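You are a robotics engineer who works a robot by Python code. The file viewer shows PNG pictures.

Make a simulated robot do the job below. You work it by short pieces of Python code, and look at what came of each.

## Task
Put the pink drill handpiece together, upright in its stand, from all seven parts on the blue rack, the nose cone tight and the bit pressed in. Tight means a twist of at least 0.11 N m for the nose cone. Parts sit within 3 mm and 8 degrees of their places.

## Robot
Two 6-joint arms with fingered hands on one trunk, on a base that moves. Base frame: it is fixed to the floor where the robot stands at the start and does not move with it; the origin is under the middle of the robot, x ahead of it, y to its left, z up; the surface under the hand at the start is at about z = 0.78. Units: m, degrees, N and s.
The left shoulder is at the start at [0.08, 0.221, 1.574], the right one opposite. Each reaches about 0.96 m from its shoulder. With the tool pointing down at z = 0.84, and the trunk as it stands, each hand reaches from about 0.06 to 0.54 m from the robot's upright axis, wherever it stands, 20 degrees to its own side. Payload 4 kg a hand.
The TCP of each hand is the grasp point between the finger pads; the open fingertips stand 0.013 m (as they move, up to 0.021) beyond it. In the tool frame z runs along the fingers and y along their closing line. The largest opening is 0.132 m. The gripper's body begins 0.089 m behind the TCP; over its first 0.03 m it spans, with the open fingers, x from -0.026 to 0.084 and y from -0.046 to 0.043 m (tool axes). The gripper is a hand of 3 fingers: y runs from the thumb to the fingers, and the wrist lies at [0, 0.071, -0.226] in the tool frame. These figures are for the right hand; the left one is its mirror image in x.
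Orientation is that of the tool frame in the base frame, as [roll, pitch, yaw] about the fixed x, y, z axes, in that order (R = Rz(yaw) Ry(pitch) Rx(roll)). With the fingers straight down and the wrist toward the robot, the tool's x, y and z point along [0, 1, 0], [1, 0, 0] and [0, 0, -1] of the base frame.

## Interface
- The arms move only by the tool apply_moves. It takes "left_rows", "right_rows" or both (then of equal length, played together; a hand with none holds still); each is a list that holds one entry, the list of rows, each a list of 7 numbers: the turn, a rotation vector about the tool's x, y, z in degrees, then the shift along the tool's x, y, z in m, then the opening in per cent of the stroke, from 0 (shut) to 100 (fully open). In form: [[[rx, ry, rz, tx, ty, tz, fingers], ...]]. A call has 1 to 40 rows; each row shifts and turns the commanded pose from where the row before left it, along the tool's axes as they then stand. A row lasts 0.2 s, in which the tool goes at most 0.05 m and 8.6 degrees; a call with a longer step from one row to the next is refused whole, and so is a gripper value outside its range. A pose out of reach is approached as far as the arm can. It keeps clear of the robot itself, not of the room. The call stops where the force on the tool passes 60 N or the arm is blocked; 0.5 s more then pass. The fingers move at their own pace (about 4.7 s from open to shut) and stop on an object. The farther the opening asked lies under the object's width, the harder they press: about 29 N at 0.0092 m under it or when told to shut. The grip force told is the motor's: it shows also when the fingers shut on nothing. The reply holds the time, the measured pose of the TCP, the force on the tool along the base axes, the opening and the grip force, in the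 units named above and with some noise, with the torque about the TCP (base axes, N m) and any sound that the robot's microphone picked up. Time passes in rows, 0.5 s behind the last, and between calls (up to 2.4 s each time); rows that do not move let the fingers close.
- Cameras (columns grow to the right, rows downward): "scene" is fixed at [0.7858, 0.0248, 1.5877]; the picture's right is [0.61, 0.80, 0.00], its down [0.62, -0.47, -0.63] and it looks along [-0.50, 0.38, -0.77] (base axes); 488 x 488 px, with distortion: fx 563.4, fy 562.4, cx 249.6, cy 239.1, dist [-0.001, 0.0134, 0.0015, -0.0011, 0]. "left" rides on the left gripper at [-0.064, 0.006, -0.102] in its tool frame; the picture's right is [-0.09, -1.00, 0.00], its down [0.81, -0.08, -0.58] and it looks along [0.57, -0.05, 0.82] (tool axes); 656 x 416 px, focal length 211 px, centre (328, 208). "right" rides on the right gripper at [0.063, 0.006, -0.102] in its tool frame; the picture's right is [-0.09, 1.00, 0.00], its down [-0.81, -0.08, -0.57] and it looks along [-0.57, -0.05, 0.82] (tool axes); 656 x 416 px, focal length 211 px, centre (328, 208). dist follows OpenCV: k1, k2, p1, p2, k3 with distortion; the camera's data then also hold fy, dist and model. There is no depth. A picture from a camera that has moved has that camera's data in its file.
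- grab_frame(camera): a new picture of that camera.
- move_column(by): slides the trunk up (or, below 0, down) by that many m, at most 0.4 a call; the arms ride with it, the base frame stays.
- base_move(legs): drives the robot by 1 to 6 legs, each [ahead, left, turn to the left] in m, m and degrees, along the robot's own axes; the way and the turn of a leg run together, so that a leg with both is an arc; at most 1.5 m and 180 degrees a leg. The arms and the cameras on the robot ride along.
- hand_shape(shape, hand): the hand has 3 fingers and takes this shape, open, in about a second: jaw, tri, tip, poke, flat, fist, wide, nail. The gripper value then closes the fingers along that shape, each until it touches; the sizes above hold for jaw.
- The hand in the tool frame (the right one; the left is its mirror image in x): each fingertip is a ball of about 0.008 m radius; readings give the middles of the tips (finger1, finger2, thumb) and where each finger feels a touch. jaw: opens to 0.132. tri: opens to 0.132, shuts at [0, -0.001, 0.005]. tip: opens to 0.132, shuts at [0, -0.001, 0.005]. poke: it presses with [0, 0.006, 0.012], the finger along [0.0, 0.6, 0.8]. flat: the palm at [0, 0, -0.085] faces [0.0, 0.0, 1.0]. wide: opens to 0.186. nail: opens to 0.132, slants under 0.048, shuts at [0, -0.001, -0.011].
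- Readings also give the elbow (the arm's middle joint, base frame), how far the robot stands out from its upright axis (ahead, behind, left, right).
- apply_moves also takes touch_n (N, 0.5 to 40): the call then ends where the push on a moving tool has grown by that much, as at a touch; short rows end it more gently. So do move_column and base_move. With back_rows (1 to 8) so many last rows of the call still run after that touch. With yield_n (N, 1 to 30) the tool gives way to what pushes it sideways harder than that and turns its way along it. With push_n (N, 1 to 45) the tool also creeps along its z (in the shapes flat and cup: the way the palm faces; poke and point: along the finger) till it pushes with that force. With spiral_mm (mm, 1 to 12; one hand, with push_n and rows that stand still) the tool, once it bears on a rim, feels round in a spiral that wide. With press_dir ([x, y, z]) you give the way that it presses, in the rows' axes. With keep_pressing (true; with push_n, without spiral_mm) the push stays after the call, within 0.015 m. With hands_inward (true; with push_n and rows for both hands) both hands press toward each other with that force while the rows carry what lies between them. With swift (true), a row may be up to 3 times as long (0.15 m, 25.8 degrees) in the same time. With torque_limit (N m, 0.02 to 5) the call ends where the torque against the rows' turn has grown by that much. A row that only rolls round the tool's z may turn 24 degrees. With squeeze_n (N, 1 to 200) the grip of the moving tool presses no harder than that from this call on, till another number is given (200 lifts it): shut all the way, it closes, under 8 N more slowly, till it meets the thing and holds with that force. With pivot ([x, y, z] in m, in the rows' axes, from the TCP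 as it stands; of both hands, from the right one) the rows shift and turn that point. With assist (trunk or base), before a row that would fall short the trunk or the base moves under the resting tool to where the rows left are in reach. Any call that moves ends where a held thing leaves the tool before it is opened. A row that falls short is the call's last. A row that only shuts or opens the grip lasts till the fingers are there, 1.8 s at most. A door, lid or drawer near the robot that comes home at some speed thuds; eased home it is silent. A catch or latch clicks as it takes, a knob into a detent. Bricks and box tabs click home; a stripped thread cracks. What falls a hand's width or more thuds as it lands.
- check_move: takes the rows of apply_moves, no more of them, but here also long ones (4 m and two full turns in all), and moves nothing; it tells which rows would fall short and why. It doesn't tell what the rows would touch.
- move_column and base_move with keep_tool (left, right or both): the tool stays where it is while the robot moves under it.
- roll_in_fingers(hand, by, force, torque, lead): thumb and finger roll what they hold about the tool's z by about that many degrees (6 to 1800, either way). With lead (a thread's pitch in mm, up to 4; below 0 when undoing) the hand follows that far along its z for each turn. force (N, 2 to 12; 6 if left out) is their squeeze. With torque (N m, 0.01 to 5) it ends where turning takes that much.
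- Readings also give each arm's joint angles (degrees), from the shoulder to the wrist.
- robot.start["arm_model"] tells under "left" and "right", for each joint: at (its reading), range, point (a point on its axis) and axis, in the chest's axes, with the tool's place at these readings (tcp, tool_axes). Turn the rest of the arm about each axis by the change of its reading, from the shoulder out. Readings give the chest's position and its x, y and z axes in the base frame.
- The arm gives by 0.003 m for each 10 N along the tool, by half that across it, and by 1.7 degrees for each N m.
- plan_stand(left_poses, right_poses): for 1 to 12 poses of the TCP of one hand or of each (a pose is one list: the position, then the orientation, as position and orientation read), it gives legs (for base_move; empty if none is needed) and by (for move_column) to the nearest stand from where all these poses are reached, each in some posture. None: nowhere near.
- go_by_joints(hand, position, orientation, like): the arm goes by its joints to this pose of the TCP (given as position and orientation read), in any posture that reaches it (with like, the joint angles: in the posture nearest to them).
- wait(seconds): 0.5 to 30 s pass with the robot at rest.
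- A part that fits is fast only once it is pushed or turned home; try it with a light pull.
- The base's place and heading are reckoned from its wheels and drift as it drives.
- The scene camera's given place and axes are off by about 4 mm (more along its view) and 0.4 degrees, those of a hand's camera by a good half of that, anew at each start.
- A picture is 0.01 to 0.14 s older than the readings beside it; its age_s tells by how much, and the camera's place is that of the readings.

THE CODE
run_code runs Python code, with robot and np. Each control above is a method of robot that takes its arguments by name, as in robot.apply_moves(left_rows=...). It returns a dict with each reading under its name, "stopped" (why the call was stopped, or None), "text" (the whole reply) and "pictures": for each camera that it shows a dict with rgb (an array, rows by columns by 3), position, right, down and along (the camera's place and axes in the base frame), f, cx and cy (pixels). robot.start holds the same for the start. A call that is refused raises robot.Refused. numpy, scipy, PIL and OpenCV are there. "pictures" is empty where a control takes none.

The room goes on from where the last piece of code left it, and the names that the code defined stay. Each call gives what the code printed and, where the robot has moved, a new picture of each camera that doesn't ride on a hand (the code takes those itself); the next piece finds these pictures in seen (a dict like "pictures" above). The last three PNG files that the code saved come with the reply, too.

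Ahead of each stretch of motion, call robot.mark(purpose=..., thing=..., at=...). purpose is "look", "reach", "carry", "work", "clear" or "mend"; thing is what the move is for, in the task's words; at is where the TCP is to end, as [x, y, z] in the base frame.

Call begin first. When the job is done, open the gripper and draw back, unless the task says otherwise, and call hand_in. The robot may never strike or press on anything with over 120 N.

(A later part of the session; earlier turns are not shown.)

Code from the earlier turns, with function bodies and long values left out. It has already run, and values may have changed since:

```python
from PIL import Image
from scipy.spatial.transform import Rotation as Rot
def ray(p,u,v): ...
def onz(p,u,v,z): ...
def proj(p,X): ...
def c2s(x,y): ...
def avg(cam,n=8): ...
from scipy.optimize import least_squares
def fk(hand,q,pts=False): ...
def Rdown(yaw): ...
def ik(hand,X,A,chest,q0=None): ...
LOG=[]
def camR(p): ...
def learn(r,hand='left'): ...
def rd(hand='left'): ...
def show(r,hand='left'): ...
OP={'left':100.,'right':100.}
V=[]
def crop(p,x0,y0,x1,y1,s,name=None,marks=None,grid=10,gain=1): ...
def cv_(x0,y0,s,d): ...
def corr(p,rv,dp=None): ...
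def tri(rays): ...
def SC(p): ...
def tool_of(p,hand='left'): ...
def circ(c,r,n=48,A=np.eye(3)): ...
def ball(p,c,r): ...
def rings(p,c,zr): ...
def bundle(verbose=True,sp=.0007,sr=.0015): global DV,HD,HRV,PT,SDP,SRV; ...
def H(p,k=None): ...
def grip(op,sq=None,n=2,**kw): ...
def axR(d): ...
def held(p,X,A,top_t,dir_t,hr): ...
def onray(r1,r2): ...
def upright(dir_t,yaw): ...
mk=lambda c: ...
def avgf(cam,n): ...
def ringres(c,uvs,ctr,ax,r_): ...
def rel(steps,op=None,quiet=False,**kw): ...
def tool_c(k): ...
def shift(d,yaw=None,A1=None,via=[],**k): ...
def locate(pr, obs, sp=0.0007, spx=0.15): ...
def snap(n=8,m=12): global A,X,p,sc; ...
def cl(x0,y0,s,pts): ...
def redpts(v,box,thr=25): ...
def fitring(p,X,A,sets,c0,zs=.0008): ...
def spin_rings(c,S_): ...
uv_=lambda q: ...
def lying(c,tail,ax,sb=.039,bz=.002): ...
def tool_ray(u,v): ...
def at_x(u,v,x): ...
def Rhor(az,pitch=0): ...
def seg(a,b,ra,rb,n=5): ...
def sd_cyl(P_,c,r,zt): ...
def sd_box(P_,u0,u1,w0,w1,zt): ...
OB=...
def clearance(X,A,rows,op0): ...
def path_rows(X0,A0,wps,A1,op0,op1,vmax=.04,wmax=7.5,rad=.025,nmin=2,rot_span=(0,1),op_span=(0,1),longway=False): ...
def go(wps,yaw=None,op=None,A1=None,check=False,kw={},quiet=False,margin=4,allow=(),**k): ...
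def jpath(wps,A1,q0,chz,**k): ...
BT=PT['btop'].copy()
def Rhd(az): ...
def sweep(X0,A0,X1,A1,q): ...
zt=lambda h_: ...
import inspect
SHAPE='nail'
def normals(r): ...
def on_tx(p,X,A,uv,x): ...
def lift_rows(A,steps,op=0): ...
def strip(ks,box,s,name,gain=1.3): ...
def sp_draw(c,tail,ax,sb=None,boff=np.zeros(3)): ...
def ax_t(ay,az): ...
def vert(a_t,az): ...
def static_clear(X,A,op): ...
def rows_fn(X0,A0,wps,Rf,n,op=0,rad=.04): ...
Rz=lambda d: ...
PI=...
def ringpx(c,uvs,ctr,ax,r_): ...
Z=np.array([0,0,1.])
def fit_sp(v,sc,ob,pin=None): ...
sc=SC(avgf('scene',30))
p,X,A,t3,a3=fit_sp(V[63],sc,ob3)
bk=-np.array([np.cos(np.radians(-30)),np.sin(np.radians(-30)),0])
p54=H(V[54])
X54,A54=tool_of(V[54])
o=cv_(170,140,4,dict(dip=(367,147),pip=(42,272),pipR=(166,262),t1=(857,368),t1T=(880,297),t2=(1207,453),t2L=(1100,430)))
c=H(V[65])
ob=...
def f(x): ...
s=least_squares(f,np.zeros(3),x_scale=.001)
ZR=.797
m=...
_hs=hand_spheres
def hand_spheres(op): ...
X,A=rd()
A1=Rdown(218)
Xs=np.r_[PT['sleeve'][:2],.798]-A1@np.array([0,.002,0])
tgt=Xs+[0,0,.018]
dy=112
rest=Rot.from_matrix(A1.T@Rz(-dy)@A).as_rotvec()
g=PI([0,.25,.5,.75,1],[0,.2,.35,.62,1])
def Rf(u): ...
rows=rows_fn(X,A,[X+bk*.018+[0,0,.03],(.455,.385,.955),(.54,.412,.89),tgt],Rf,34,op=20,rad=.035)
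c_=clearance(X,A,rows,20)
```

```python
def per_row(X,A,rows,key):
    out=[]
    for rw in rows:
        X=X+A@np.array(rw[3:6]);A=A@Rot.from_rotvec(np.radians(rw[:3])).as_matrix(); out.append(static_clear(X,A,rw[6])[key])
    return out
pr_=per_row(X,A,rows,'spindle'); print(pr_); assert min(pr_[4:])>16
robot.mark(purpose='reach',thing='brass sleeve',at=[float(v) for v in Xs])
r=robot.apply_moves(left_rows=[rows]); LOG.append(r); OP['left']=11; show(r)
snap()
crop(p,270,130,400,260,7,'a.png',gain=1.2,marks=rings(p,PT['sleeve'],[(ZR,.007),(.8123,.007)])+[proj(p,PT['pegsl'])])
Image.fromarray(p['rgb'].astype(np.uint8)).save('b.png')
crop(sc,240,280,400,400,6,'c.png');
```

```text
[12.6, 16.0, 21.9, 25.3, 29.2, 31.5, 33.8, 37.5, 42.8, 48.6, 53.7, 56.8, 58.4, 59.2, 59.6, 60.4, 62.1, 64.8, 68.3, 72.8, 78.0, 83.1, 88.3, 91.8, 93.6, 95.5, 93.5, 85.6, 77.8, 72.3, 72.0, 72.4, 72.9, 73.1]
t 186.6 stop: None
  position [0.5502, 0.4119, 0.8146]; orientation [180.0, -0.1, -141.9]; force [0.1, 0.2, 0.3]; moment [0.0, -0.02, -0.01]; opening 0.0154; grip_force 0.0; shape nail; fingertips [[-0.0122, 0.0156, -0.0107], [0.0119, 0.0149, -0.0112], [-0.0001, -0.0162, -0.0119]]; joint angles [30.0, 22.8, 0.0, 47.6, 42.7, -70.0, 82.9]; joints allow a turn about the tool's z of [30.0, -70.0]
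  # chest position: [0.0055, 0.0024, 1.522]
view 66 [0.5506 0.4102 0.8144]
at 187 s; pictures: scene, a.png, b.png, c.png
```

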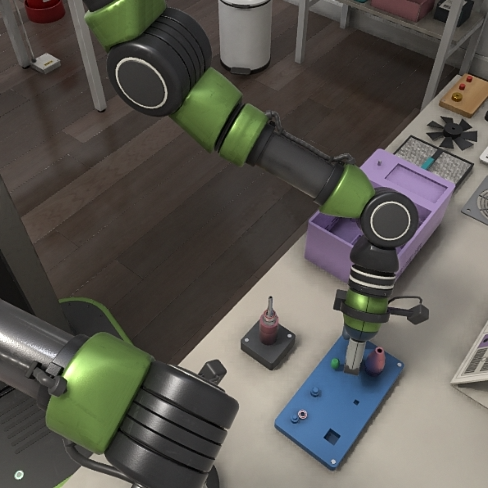

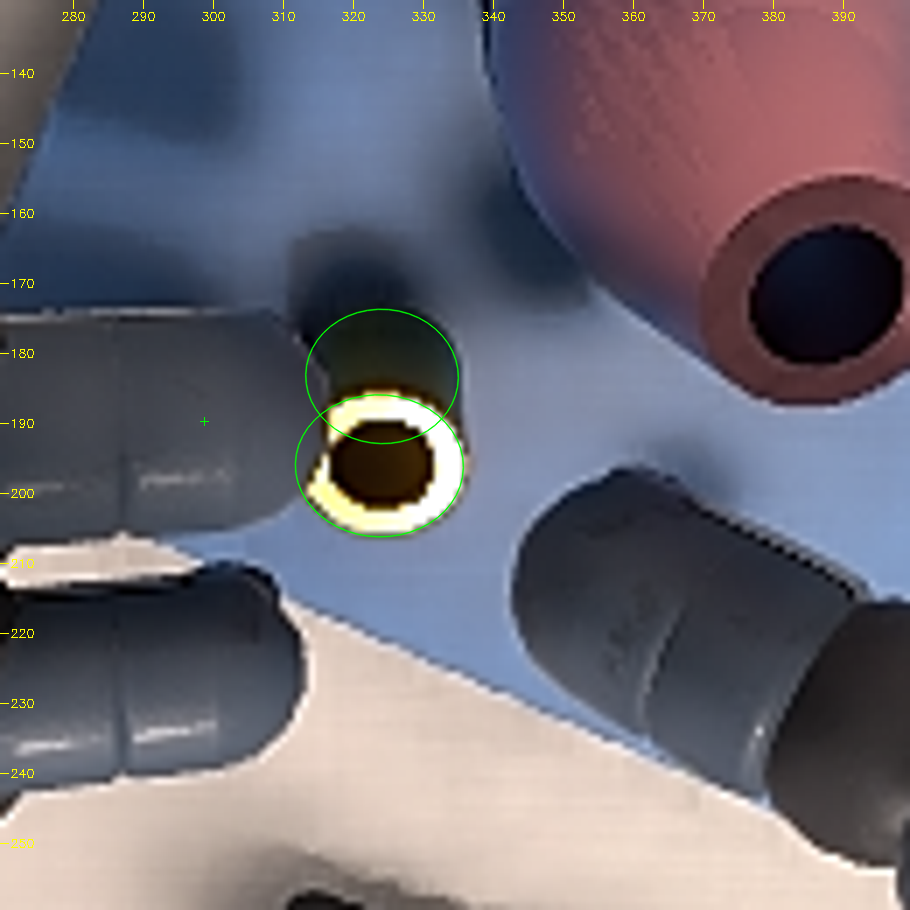

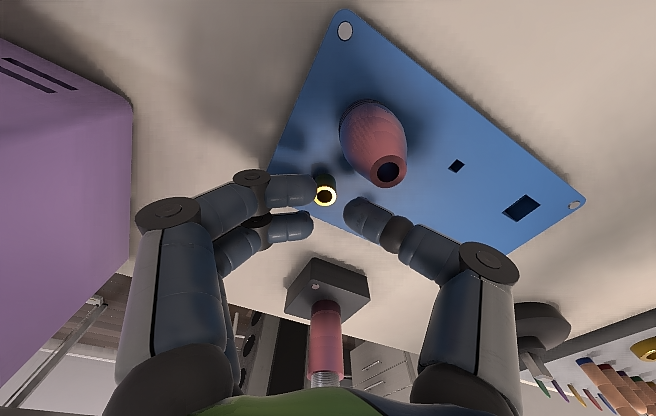

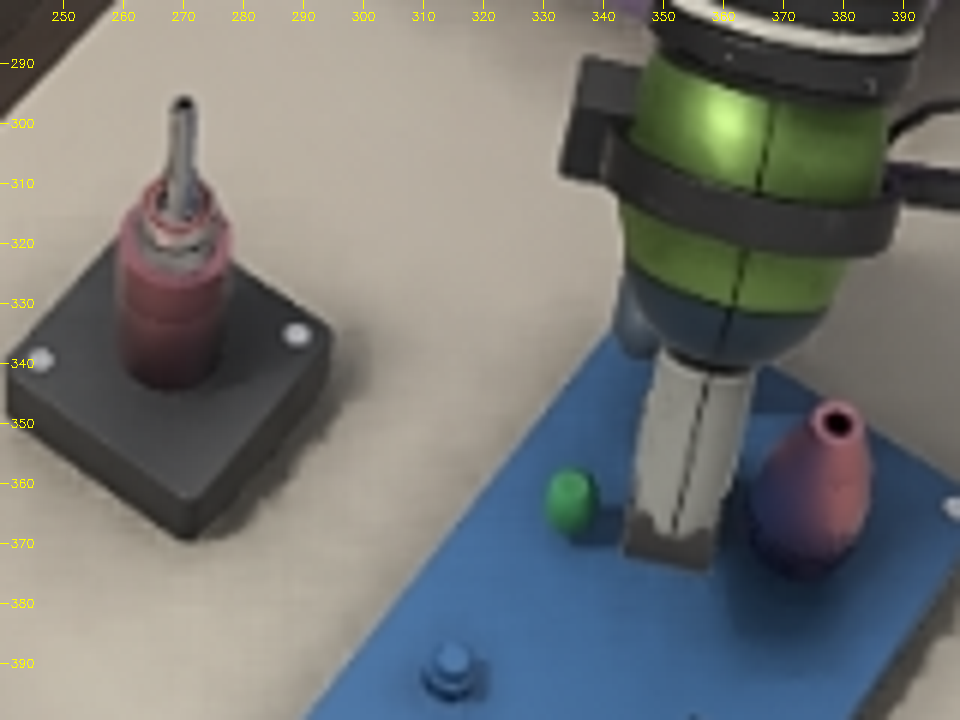

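```python
q=onz(p,*cl(270,130,7,[(382,464)])[0],.8123); tq=A.T@(q-X); print(tq)
d=A@np.array([tq[0],tq[1]-.003,0]); d[2]=0
r=rel([d/2+[0,0,-.002],d/2+[0,0,-.004],[0,0,-.004],[0,0,-.003],[0,0,-.002],[0,0,-.0015],[0,0,-.0015]],touch_n=1.5)
snap(6,2); crop(p,280,150,380,260,7,'a.png',gain=1.2)
if not r['stopped']:
    r=grip(0,2.5,3); normals(r); snap(); crop(p,280,150,380,260,7,'b.png',gain=1.2)
```

```text
[-0.      0.0031  0.0021]
t 188.3 stop: None
  position [0.5503, 0.4117, 0.7972]; orientation [180.0, -0.1, -141.9]; force [-0.6, -0.5, 1.1]; moment [0.01, 0.01, -0.01]; opening 0.0154; grip_force 0.1; shape nail; fingertips [[-0.0122, 0.0156, -0.0107], [0.0119, 0.0149, -0.0112], [-0.0001, -0.0162, -0.0119]]; joint angles [30.0, 25.1, 0.0, 40.6, 44.0, -66.5, 79.4]; joints allow a turn about the tool's z of [20.0, -70.0]
  # chest position: [0.0055, 0.0024, 1.522]
view 67 [0.5493 0.4105 0.7965]
t 189.9 stop: None
  position [0.5494, 0.413, 0.795]; orientation [180.0, -0.1, -141.9]; force [0.3, 0.0, 1.3]; mean force [-0.03, -0.07, 0.58]; moment [0.01, -0.02, 0.01]; opening 0.0028; grip_force 2.5; shape nail; fingertips [[-0.0124, 0.0076, -0.0112], [0.0118, 0.0089, -0.0114], [-0.0004, -0.0124, -0.0121]]; touch [[-0.006, 0.0063, -0.0107], [0.0054, 0.0045, -0.0085], [0.0011, -0.0044, -0.012]]; joint angles [30.1, 25.2, 0.0, 40.4, 44.0, -66.5, 79.2]; joints allow a turn about the tool's z of [20.0, -70.0]
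  # chest position: [0.0054, 0.0023, 1.5221]
    [-12.4   7.6 -11.2] [ 6.4 -1.3  0.5] wedge 21.0
    [ 11.8   8.9 -11.4] [-6.4 -4.4  2.9] wedge 33.0
    [ -0.4 -12.4 -12.1] [1.5 8.  0.1] wedge 1.0
view 68 [0.5497 0.4094 0.7978]
at 190 s; pictures: scene, a.png, b.png
```

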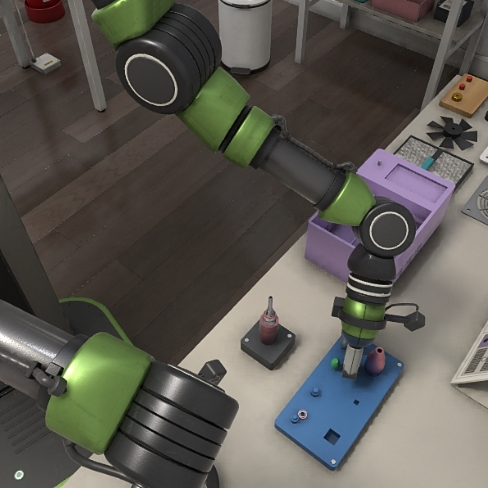

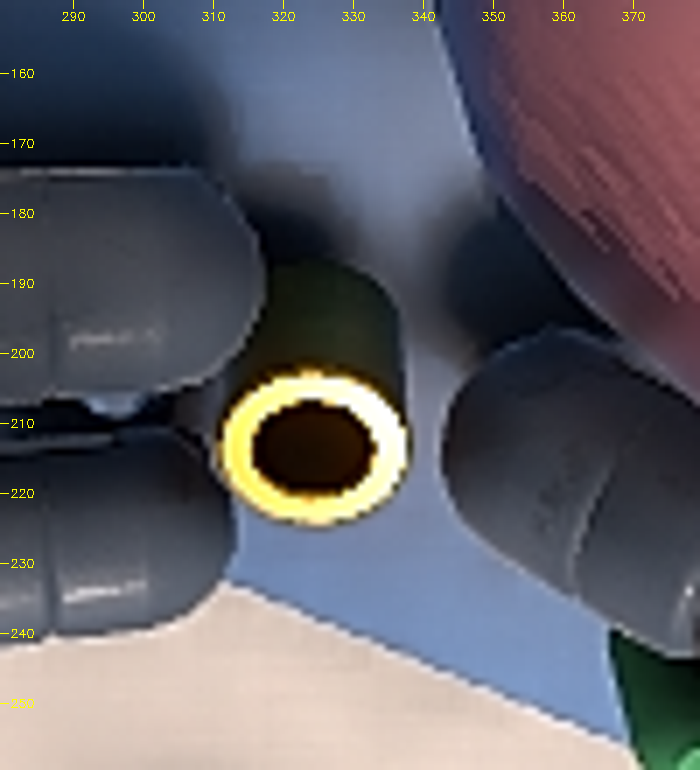

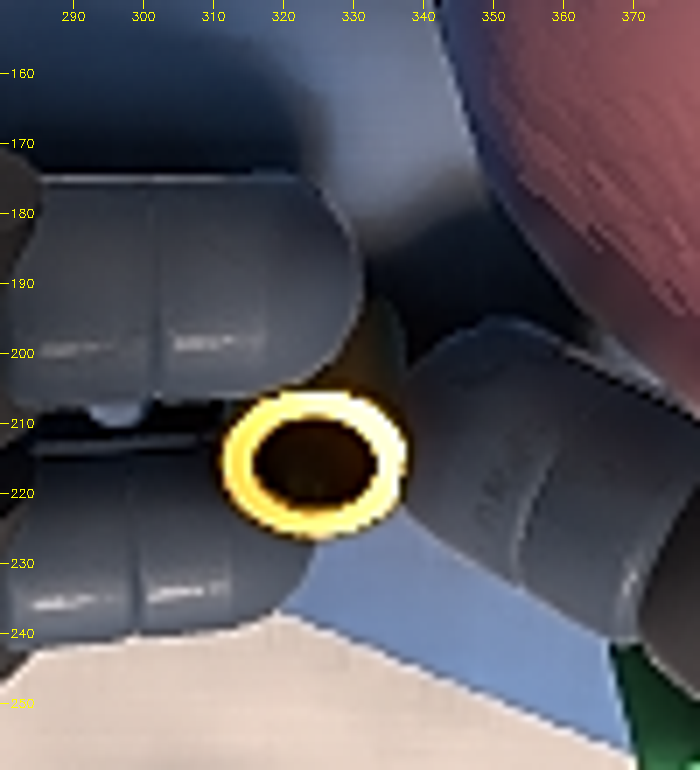

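```python
del OB['sleeve']
robot.mark(purpose='carry',thing='brass sleeve',at=[0.4535,0.3200,0.877])
r=rel([[0,0,.002],[0,0,.005],[0,0,.008],[0,0,.008],[0,0,.005]]); normals(r)
snap(); crop(p,290,170,360,240,12,'b.png',gain=1.2)
X,A=rd()
for yaw in (170,180):
    A1=Rdown(yaw); tgt=np.r_[BT[:2],.930]-A1@np.array([0,.003,0])
    go([(.535,.40,.90),(.48,.345,.945),tgt],A1=A1,vmax=.016,check=True,rad=.04)
```

```text
t 191.3 stop: None
  position [0.5491, 0.4126, 0.8254]; orientation [180.0, -0.1, -141.9]; force [0.4, 0.0, -0.1]; moment [0.04, 0.0, 0.02]; opening 0.0028; grip_force 2.8; shape nail; fingertips [[-0.0124, 0.0076, -0.0112], [0.0118, 0.0089, -0.0114], [-0.0004, -0.0124, -0.0121]]; touch [[-0.0054, 0.0068, -0.0102], [0.0057, 0.0054, -0.0089], [0.0006, -0.0052, -0.011]]; joint angles [30.2, 21.6, 0.0, 51.4, 42.1, -72.0, 84.6]; joints allow a turn about the tool's z of [40.0, -70.0]
  # chest position: [0.0054, 0.0023, 1.522]
    [-12.4   7.6 -11.2] [ 7.  -0.8  1. ] wedge 51.0
    [ 11.8   8.9 -11.4] [-6.1 -3.5  2.5] wedge 36.0
    [ -0.4 -12.4 -12.1] [1.  7.2 1.1] wedge 9.0
view 69 [0.55   0.4124 0.8247]
15 rows; clearance {'rack': 31.8, 'cone': 14.9, 'bit': 23.0, 'spindle': 10.8, 'pegsl': 23.9}
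left hand would fall short: row 14 (row 14: joint 5 at its end (1 is at the shoulder); short by 0.005 m and 1.0 degrees; the last pose is in reach with the trunk moved by 0.05 m; with assist the robot looks for a place from which the rows are in reach)
left fingertips at the last pose, as now bent (base frame): [[0.465, 0.326, 0.941], [0.442, 0.331, 0.941], [0.45, 0.308, 0.942]]
15 rows; clearance {'rack': 31.8, 'cone': 14.9, 'bit': 23.0, 'spindle': 10.8, 'pegsl': 23.9}
every row is in reach
left fingertips at the last pose, as now bent (base frame): [[0.464, 0.328, 0.941], [0.44, 0.329, 0.941], [0.452, 0.308, 0.942]]
at 191 s; pictures: scene, b.png
```

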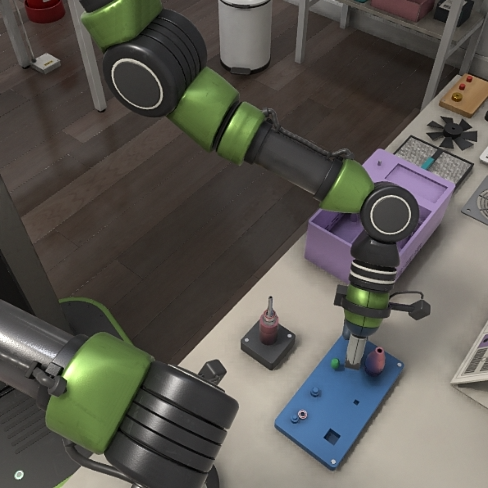

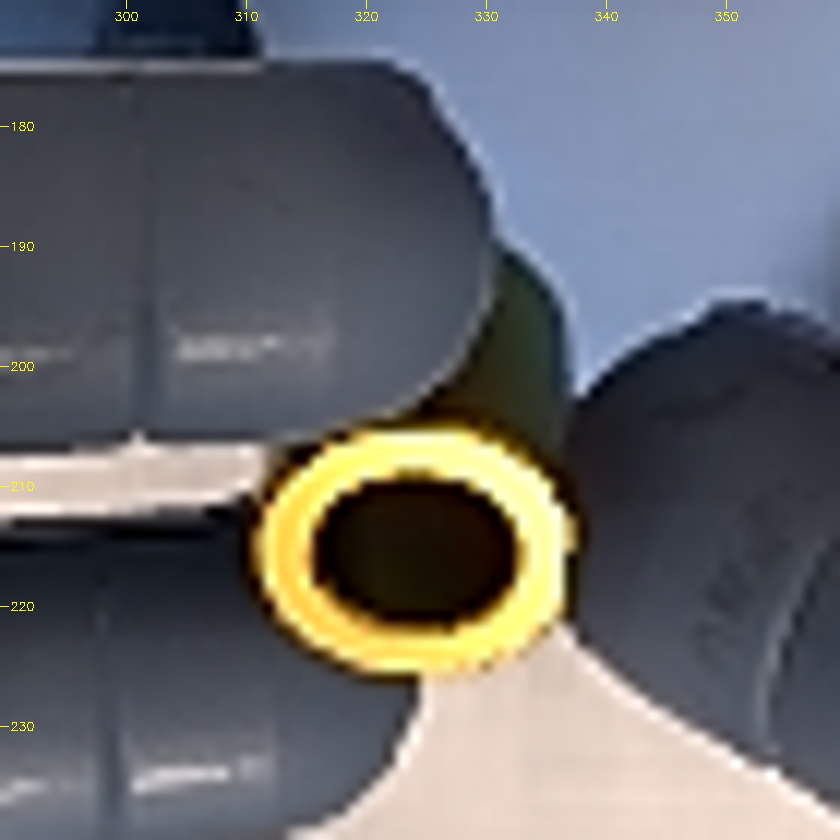

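```python
top=cl(290,170,12,[(255,545),(285,475),(350,437),(420,426),(490,438),(550,480),(577,540),(545,630),(480,668),(410,677),(330,658),(275,612)])
bot=cl(290,170,12,[(503,240),(540,264),(565,305)])
def f(x):
    c0=X+A@x[:3]; ax=A@np.r_[x[3:5],1]/np.linalg.norm(np.r_[x[3:5],1])
    return np.r_[ringpx(p,top,c0,ax,.007+x[5])/.3,ringpx(p,bot,c0+ax*.0157,ax,.007)/.3,(x[2]+.0158)/.0007,x[5]/.0002,x[3:5]/.05]
s=least_squares(f,[0,.003,-.0158,0,0,0],x_scale=[.001]*3+[.02]*2+[.0002]); print(s.x,np.round(s.fun,1))
sl_top=s.x[:3]; sl_dir=np.r_[s.x[3:5],1]; sl_dir/=np.linalg.norm(sl_dir); sl_bot=sl_top+sl_dir*.0157
assert np.abs(s.x[3:5]).max()<.08
A1=upright(sl_dir,181); tgt=np.r_[BT[:2],.928]-A1@sl_bot
r=go([(.535,.40,.90),(.48,.345,.945),tgt],A1=A1,vmax=.016,rad=.04)
snap(8,20)
ST=BT+[0,0,.052]
crop(p,285,140,365,240,10,'a.png',marks=rings(p,BT,[(BT[2]-.008,.0142),(BT[2]+.008,.0095),(ST[2],.003)]))
crop(sc,250,275,290,330,18,'c.png',gain=1.2);
```

```text
[ 0.0006  0.0028 -0.0161 -0.0383 -0.012  -0.    ] [ 0.3 -0.   0.4  0.1 -0.6 -0.2  0.5  0.2  0.  -0.1 -0.5 -0.3 -0.1 -0.7  0.  -0.4 -0.1 -0.8 -0.2]
15 rows; clearance {'rack': 31.8, 'cone': 14.9, 'bit': 23.0, 'spindle': 8.3, 'pegsl': 23.9}
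t 194.7 stop: None
  position [0.4528, 0.3203, 0.9279]; orientation [179.4, -1.9, -179.3]; force [-0.1, -0.2, 0.0]; moment [-0.01, -0.01, -0.02]; opening 0.0027; grip_force 2.1; shape nail; fingertips [[-0.0124, 0.0076, -0.0112], [0.0118, 0.0089, -0.0114], [-0.0004, -0.0124, -0.0121]]; touch [[-0.0049, 0.0067, -0.01], [0.0057, 0.006, -0.0095], [0.0006, -0.0054, -0.0121]]; joint angles [24.0, 4.5, 0.0, 92.3, 37.9, -111.2, 76.9]; joints allow a turn about the tool's z of [0.0, -90.0]
  # chest position: [0.0034, 0.0028, 1.5228]
view 70 [0.4507 0.3197 0.928 ]
at 195 s; pictures: scene, a.png, c.png
```

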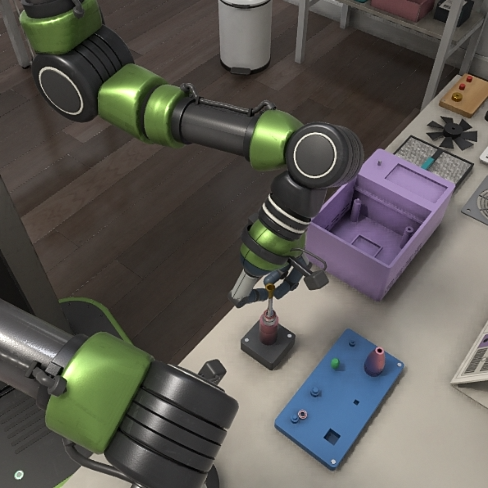

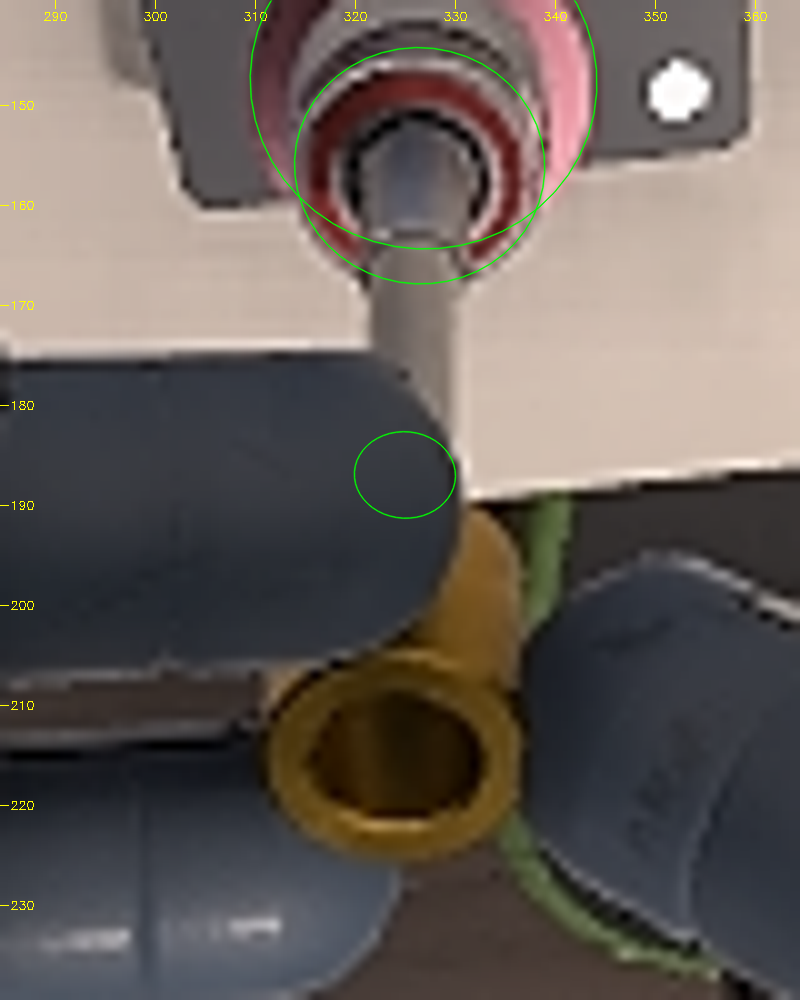

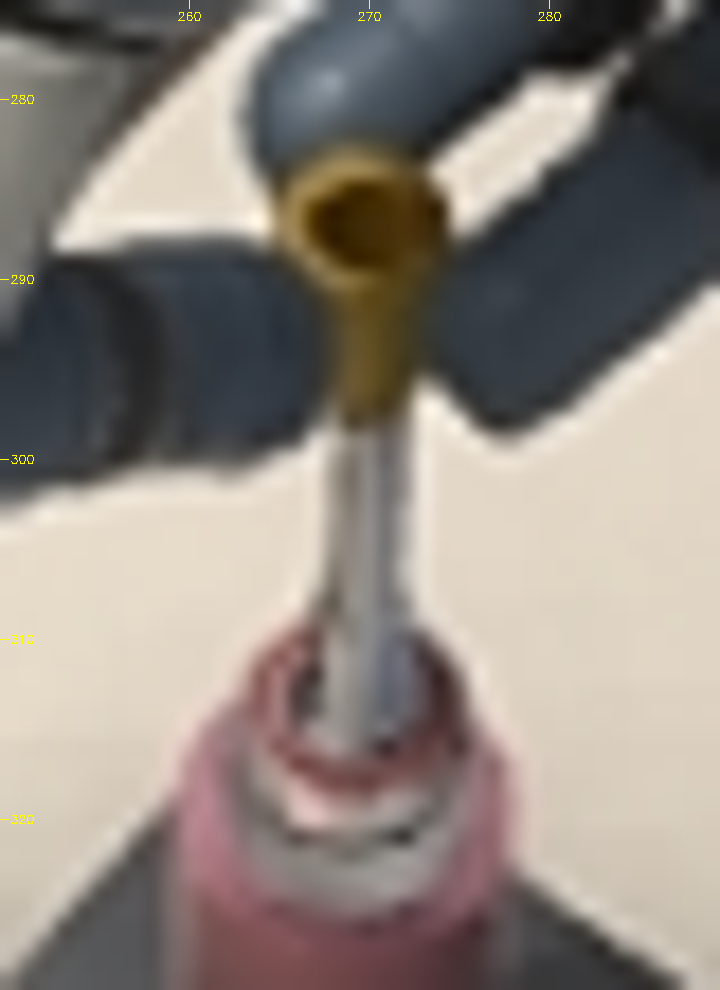

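```python
STs=onz(sc,270.4,296.85,ST[2]); print('tip by scene',STs-ST)
qs=onz(sc,*cl(250,275,18,[(364,217)])[0],X[2]+.016); print('sleeve top by scene - tip',(qs-STs)*1000)
qb=onz(p,*cl(285,140,10,[(414,172)])[0],BT[2]+.008); print('bearing by hand cam',(qb-BT)*1000)
print('sleeve top,bot - bearing (hand)',(X+A@sl_top-qb)*1000,(X+A@sl_bot-qb)*1000)
```

```text
tip by scene [-0.      0.0003  0.    ]
sleeve top by scene - tip [-2.3127 -0.3195 23.154 ]
bearing by hand cam [-0.2449  0.3625  8.    ]
sleeve top,bot - bearing (hand) [-2.6896 -0.886  67.2722] [-2.6209 -0.8873 51.5723]
at 195 s; pictures: none, as the robot has not moved
```

```python
r=rel([[.0016,.0004,-.001],[.0008,.0002,-.002],[0,0,-.002],[0,0,-.002],[0,0,-.003]]+[[0,0,-.0044]]*5,touch_n=1.5); normals(r)
snap(8,20)
crop(p,285,150,365,250,10,'a.png',marks=rings(p,BT,[(BT[2]-.008,.0142),(BT[2]+.008,.0095),(ST[2],.003)]))
crop(sc,250,280,290,335,18,'c.png',gain=1.2);
```

```text
t 197.2 stop: None
  position [0.4556, 0.3207, 0.8958]; orientation [179.4, -1.9, -179.3]; force [0.0, 0.1, -0.2]; moment [-0.02, 0.01, 0.01]; opening 0.0027; grip_force 2.7; shape nail; fingertips [[-0.0124, 0.0076, -0.0112], [0.0118, 0.0089, -0.0114], [-0.0004, -0.0124, -0.0121]]; touch [[-0.0047, 0.0063, -0.01], [0.0051, 0.0065, -0.01], [0.001, -0.0049, -0.0106]]; joint angles [23.9, 5.1, 0.0, 86.2, 36.8, -106.8, 73.6]; joints allow a turn about the tool's z of [10.0, -90.0]
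  # chest position: [0.0037, 0.0029, 1.5228]
    [-12.4   7.6 -11.2] [ 7.7 -1.3  1.2] wedge 43.0
    [ 11.8   8.9 -11.4] [-6.7 -2.4  1.4] wedge 30.0
    [ -0.4 -12.4 -12.1] [1.4 7.5 1.5] wedge 11.0
view 71 [0.4555 0.3197 0.8956]
at 197 s; pictures: scene, a.png, c.png
```

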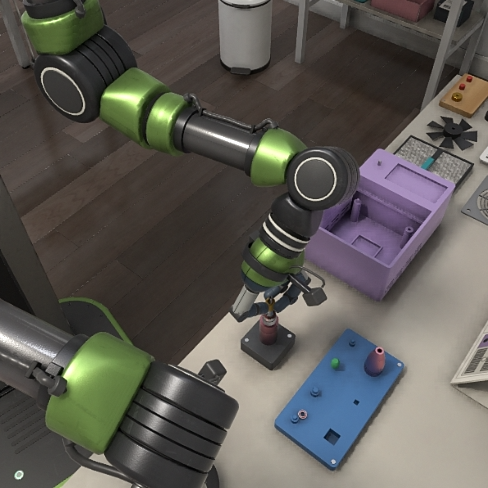

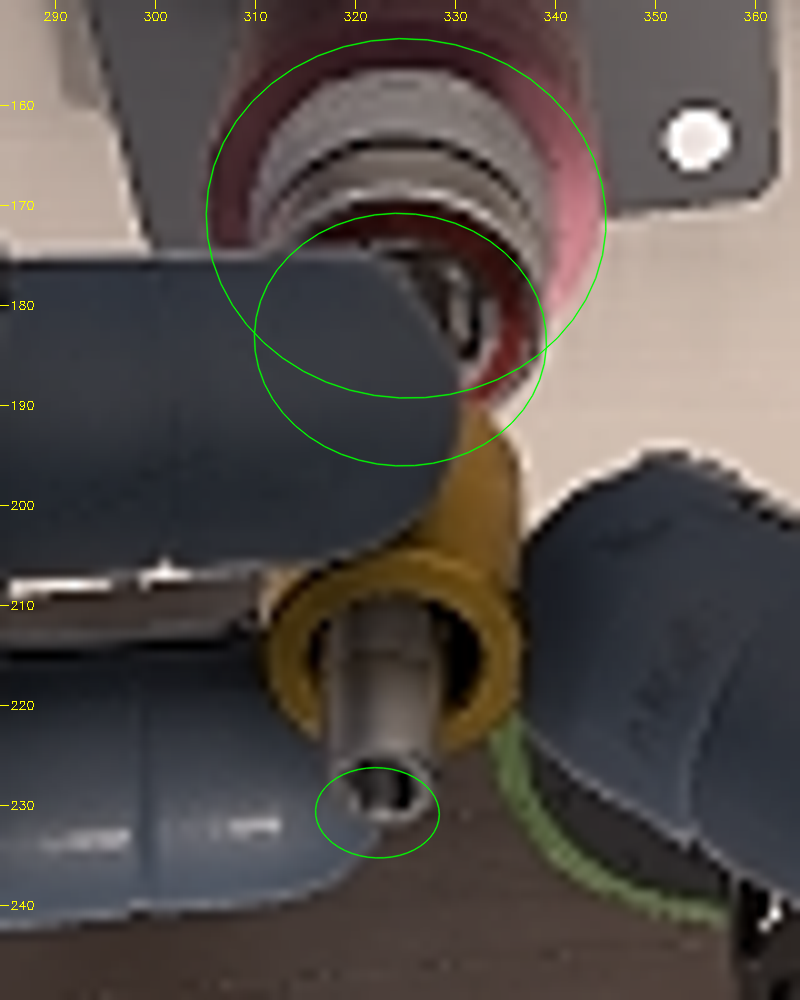

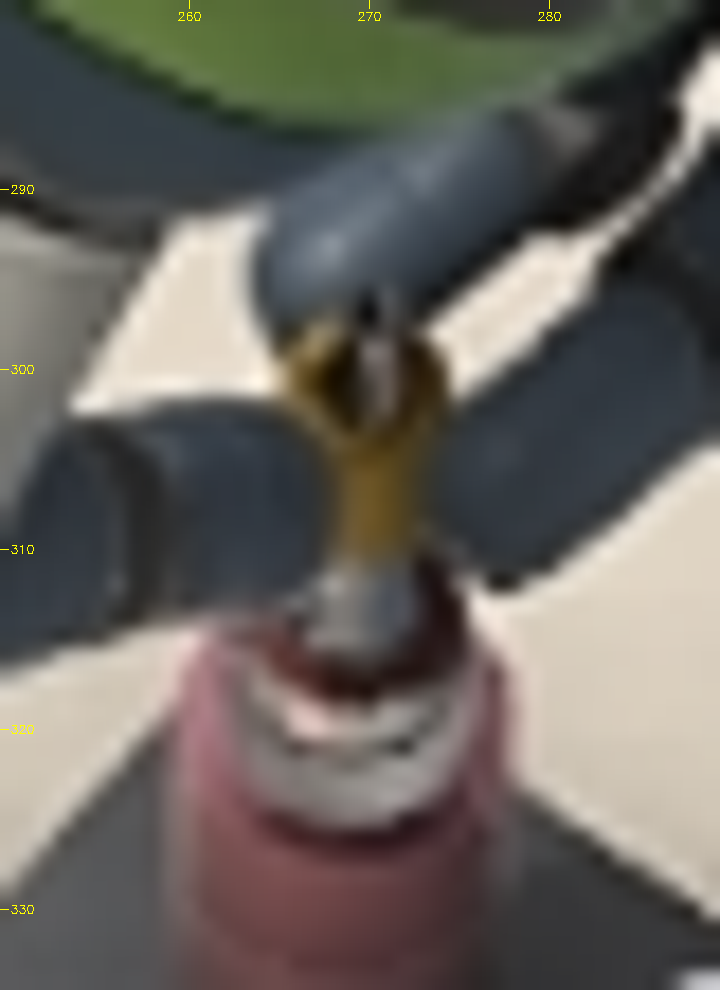

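```python
qs=onz(sc,*cl(250,280,18,[(366,380)])[0],X[2]+.016); e1=(qs-STs)[:2]
qt=onz(p,*cl(285,150,10,[(382,787)])[0],ST[2]); e2=(X+A@sl_top-qt)[:2]; print(e1*1000,e2*1000)
e=np.clip(-(e1+e2)/2,-.001,.001)
r=rel([[e[0],e[1],-.001],[0,0,-.001],[0,0,-.0015],[0,0,-.002]]+[[0,0,-.003]]*4+[[0,0,-.001]]*4,touch_n=1.5); normals(r)
snap(8,20)
crop(p,285,165,365,275,9,'a.png')
crop(sc,250,280,290,335,18,'c.png',gain=1.2,marks=[proj(sc,BT+[0,0,.0238])]);
```

```text
[-0.0407 -0.544 ] [ 0.1742 -0.4806]
t 200.2 stop: stopped in row 12 (left hand): the force on the tool changed by as much as was asked; the commanded pose now lies on the row's line, as far along as the tool got
  position [0.4556, 0.3213, 0.8762]; orientation [179.4, -2.0, -179.3]; force [0.0, -0.1, 0.0]; moment [-0.02, 0.01, -0.03]; opening 0.0028; grip_force 2.5; shape nail; fingertips [[-0.0124, 0.0076, -0.0112], [0.0118, 0.0089, -0.0114], [-0.0004, -0.0124, -0.0121]]; touch [[-0.005, 0.0065, -0.0113], [0.0061, 0.0053, -0.0079], [0.0009, -0.0056, -0.0116]]; joint angles [23.9, 5.6, 0.0, 82.5, 36.3, -104.2, 71.5]; joints allow a turn about the tool's z of [20.0, -90.0]
  # chest position: [0.0036, 0.0029, 1.5228]
  # stopped in row 12 (left hand): the force on the tool changed by as much as was asked; the commanded pose now lies on the row's line, as far along as the tool got
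    [-12.4   7.6 -11.2] [ 7.4 -1.1 -0.1] wedge -5.0
    [ 11.8   8.9 -11.4] [-5.7 -3.6  3.5] wedge 44.0
    [ -0.4 -12.4 -12.1] [1.3 6.8 0.5] wedge 4.0
view 72 [0.4549 0.3205 0.8781]
at 200 s; pictures: scene, a.png, c.png
```

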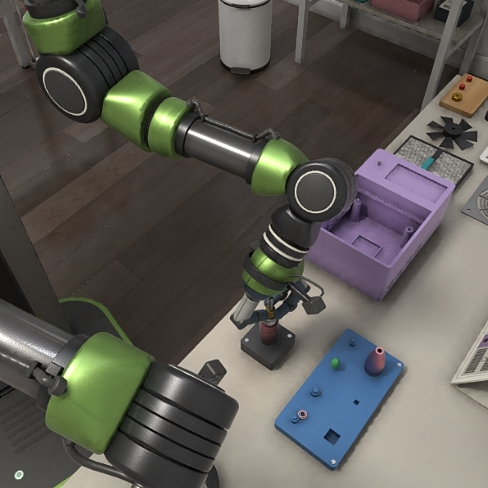

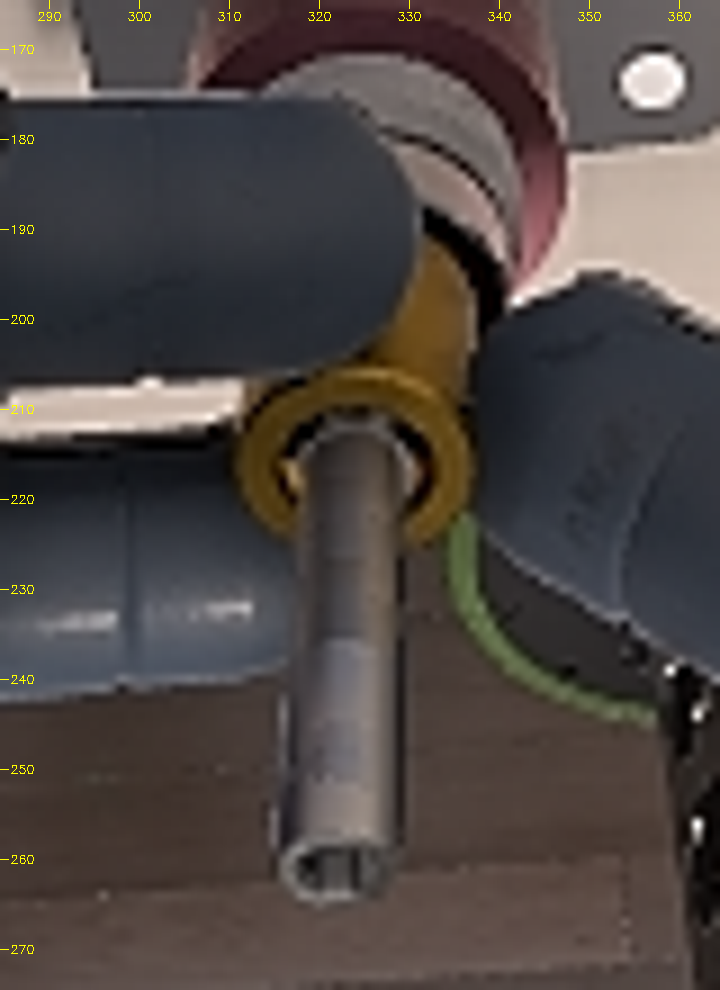

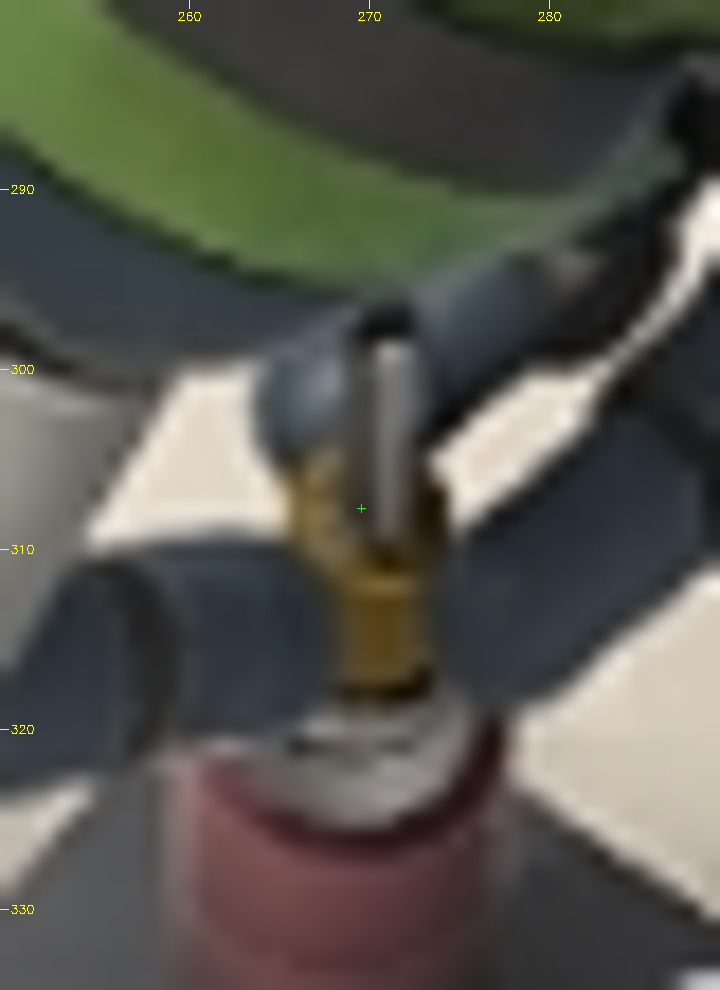

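```python
X,A=rd(); robot.mark(purpose='clear',thing='brass sleeve',at=[float(X[0]),float(X[1]),.932])
r=grip(14,None,1)
if r['left_opening']<.015: r=grip(14,None,1)
assert not r.get('left_touch')
r=rel([[0,0,.004],[0,0,.008],[0,0,.012],[0,0,.013],[0,0,.011],[0,0,.007]])
OB['spindle']=lambda q:np.minimum(np.minimum(sd_cyl(q,BT,.0035,.922),sd_cyl(q,BT,.0075,.898)),sd_cyl(q,BT,.01,.878))
snap(8,20); crop(sc,250,280,290,335,18,'c.png',gain=1.2,marks=[proj(sc,BT+[0,0,.0238]),proj(sc,ST)])
for yaw in list(range(198,222,3))+list(range(246,266,3)):
    A1=Rdown(yaw); res=[]
    for op,z in ((9,.7957),(4,.7977)):
        Xg=np.r_[PT['bs'][:2],z]-A1@np.array([.0058,-.0015,0]); c_=static_clear(Xg,A1,op)
        res+=[(v,k) for k,v in c_.items() if k not in('rack',)]
    print(yaw,sorted(res)[:3])
```

```text
t 201.2 stop: None
  position [0.4557, 0.3213, 0.8762]; orientation [179.4, -1.9, -179.3]; force [0.3, 0.8, 0.2]; mean force [-0.14, -0.05, 0.14]; moment [-0.01, 0.03, -0.01]; opening 0.0184; grip_force 0.0; shape nail; fingertips [[-0.0122, 0.0174, -0.0111], [0.0123, 0.017, -0.0107], [0.0, -0.0187, -0.012]]; joint angles [23.9, 5.6, 0.0, 82.4, 36.3, -104.2, 71.5]; joints allow a turn about the tool's z of [20.0, -90.0]
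  # chest position: [0.0036, 0.0029, 1.5228]
t 202.8 stop: None
  position [0.4547, 0.3211, 0.9314]; orientation [179.4, -2.0, -179.3]; force [-0.4, 0.4, 0.1]; moment [0.01, 0.0, -0.04]; opening 0.0185; grip_force 0.1; shape nail; fingertips [[-0.0122, 0.0174, -0.0111], [0.0123, 0.017, -0.0107], [0.0, -0.0187, -0.012]]; joint angles [23.8, 4.9, 0.0, 92.4, 38.1, -111.6, 77.5]; joints allow a turn about the tool's z of [0.0, -90.0]
  # chest position: [0.0037, 0.0029, 1.5228]
view 73 [0.4535 0.3196 0.9318]
198 [(-3.3, 'pegb'), (-0.8, 'pegb'), (-0.1, 'pegs')]
201 [(-2.9, 'pegb'), (-0.2, 'pegb'), (0.4, 'pegs')]
204 [(-1.9, 'pegb'), (0.7, 'pegb'), (1.0, 'pegs')]
207 [(-0.6, 'pegb'), (1.5, 'pegs'), (1.7, 'pegb')]
210 [(0.9, 'pegb'), (2.1, 'pegs'), (2.9, 'pegs')]
213 [(-0.6, 'pegb'), (1.7, 'pegb'), (2.7, 'pegs')]
216 [(-2.0, 'pegb'), (0.4, 'pegb'), (3.2, 'pegs')]
219 [(-3.0, 'pegb'), (-0.6, 'pegb'), (3.8, 'pegs')]
246 [(-1.9, 'pegb'), (-0.4, 'pegb'), (4.4, 'pegs')]
249 [(-0.8, 'pegb'), (0.7, 'pegb'), (3.8, 'pegs')]
252 [(0.5, 'pegb'), (1.5, 'pegb'), (3.1, 'pegs')]
255 [(1.1, 'pegb'), (2.4, 'pegb'), (2.5, 'pegs')]
258 [(1.9, 'pegb'), (1.9, 'pegs'), (3.5, 'pegb')]
261 [(1.2, 'pegs'), (2.8, 'pegb'), (3.9, 'pegs')]
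264 [(0.5, 'pegs'), (3.3, 'pegs'), (3.8, 'pegb')]
at 203 s; pictures: scene, c.png
```

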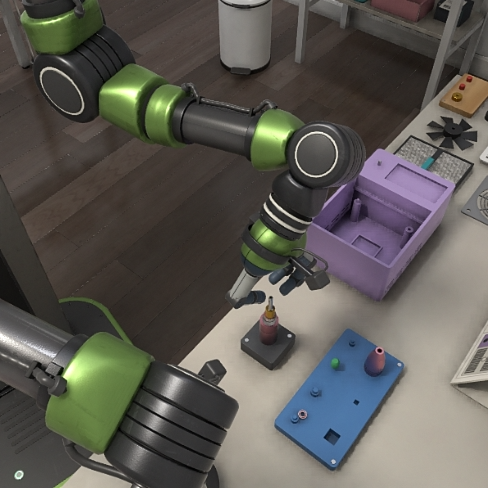

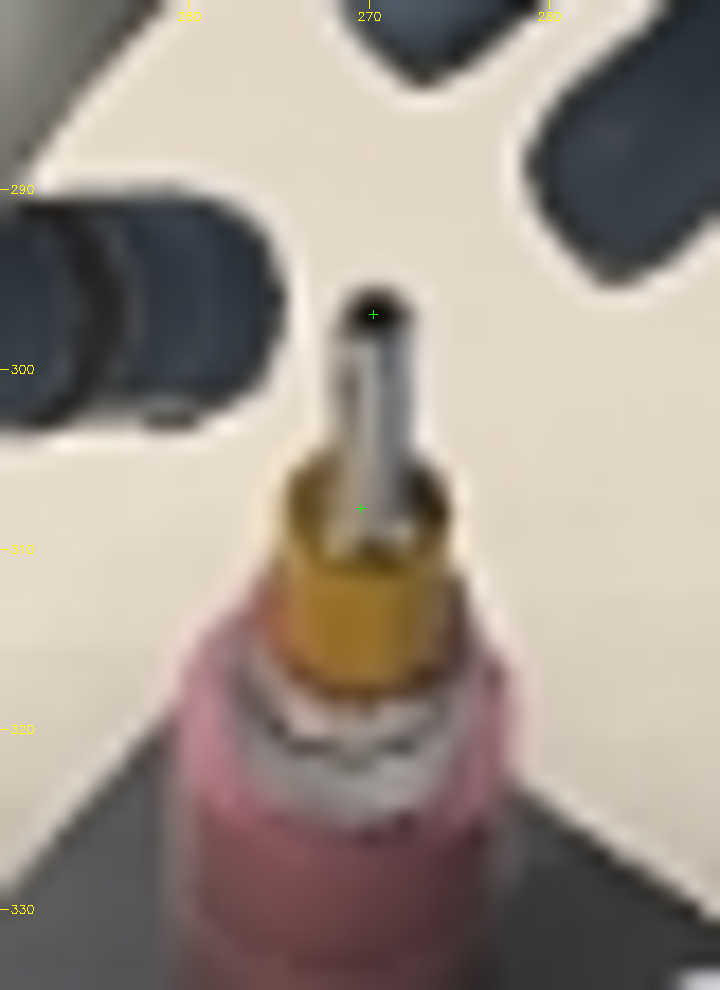

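```python
X,A=rd(); bs_t=np.array([.0058,-.0015,0])
for yaw in (257,210):
    A1=Rdown(yaw); Xg=np.r_[PT['bs'][:2],.7957]-A1@bs_t; print(yaw,Xg)
    go([X+[.02,-.003,.015],(.56,.29,.91),Xg+[0,0,.05],Xg],A1=A1,op=9,vmax=.018,check=True,rad=.04,rot_span=(.08,.8))
```

```text
257 [0.5789 0.292  0.7957]
17 rows; clearance {'table': 16.8, 'stand': 36.7, 'rack': 1.3, 'spindle': 15.8, 'pegs': 7.1, 'pegb': -1.9}
every row is in reach
left fingertips at the last pose, as now bent (base frame): [[0.566, 0.309, 0.806], [0.561, 0.286, 0.806], [0.599, 0.289, 0.808]]
210 [0.5834 0.2902 0.7957]
16 rows; clearance {'table': 16.8, 'rack': 1.3, 'bit': 22.9, 'spindle': 15.8, 'pegs': 3.3, 'pegb': -0.3}
every row is in reach
left fingertips at the last pose, as now bent (base frame): [[0.587, 0.313, 0.806], [0.566, 0.301, 0.806], [0.594, 0.275, 0.807]]
at 203 s; pictures: scene
```

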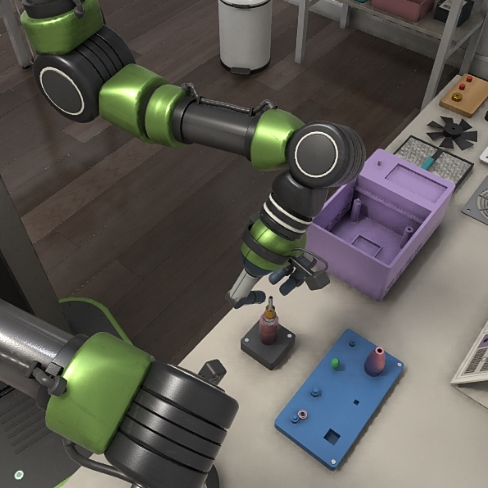

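```python
A1=Rdown(258); Xg=np.r_[PT['bs'][:2],.7957]-A1@bs_t
robot.mark(purpose='reach',thing='small bearing',at=[float(Xg[0]),float(Xg[1]),.7977])
r=go([X+[.02,-.003,.015],(.56,.29,.91),Xg+[0,0,.05],Xg+[0,0,.015]],A1=A1,op=9,vmax=.018,rad=.04,rot_span=(.08,.85),op_span=(.3,.31))
snap(8,20)
crop(p,290,160,370,240,12,'a.png',gain=1.2,marks=rings(p,PT['bs'],[(.8017,.007)])+rings(p,PT['pegs'],[(.8074,.0028)]))
Image.fromarray(p['rgb'].astype(np.uint8)).save('b.png')
crop(sc,240,280,400,440,5,'c.png');
```

```text
16 rows; clearance {'table': 31.8, 'rack': 16.3, 'spindle': 15.8, 'pegs': 11.6, 'pegb': 8.3}
t 206.4 stop: None
  position [0.5807, 0.294, 0.8112]; orientation [180.0, -0.1, -101.9]; force [0.4, 0.4, -0.2]; moment [-0.02, -0.01, -0.01]; opening 0.0123; grip_force 0.1; shape nail; fingertips [[-0.0122, 0.0138, -0.0109], [0.0118, 0.0144, -0.011], [0.0004, -0.0152, -0.0126]]; joint angles [11.4, 12.2, 0.0, 62.4, 23.8, -39.4, 142.9]; joints allow a turn about the tool's z of [90.0, -10.0]
  # chest position: [0.0048, 0.0016, 1.5232]
view 74 [0.5814 0.2914 0.8117]
at 206 s; pictures: scene, a.png, b.png, c.png
```

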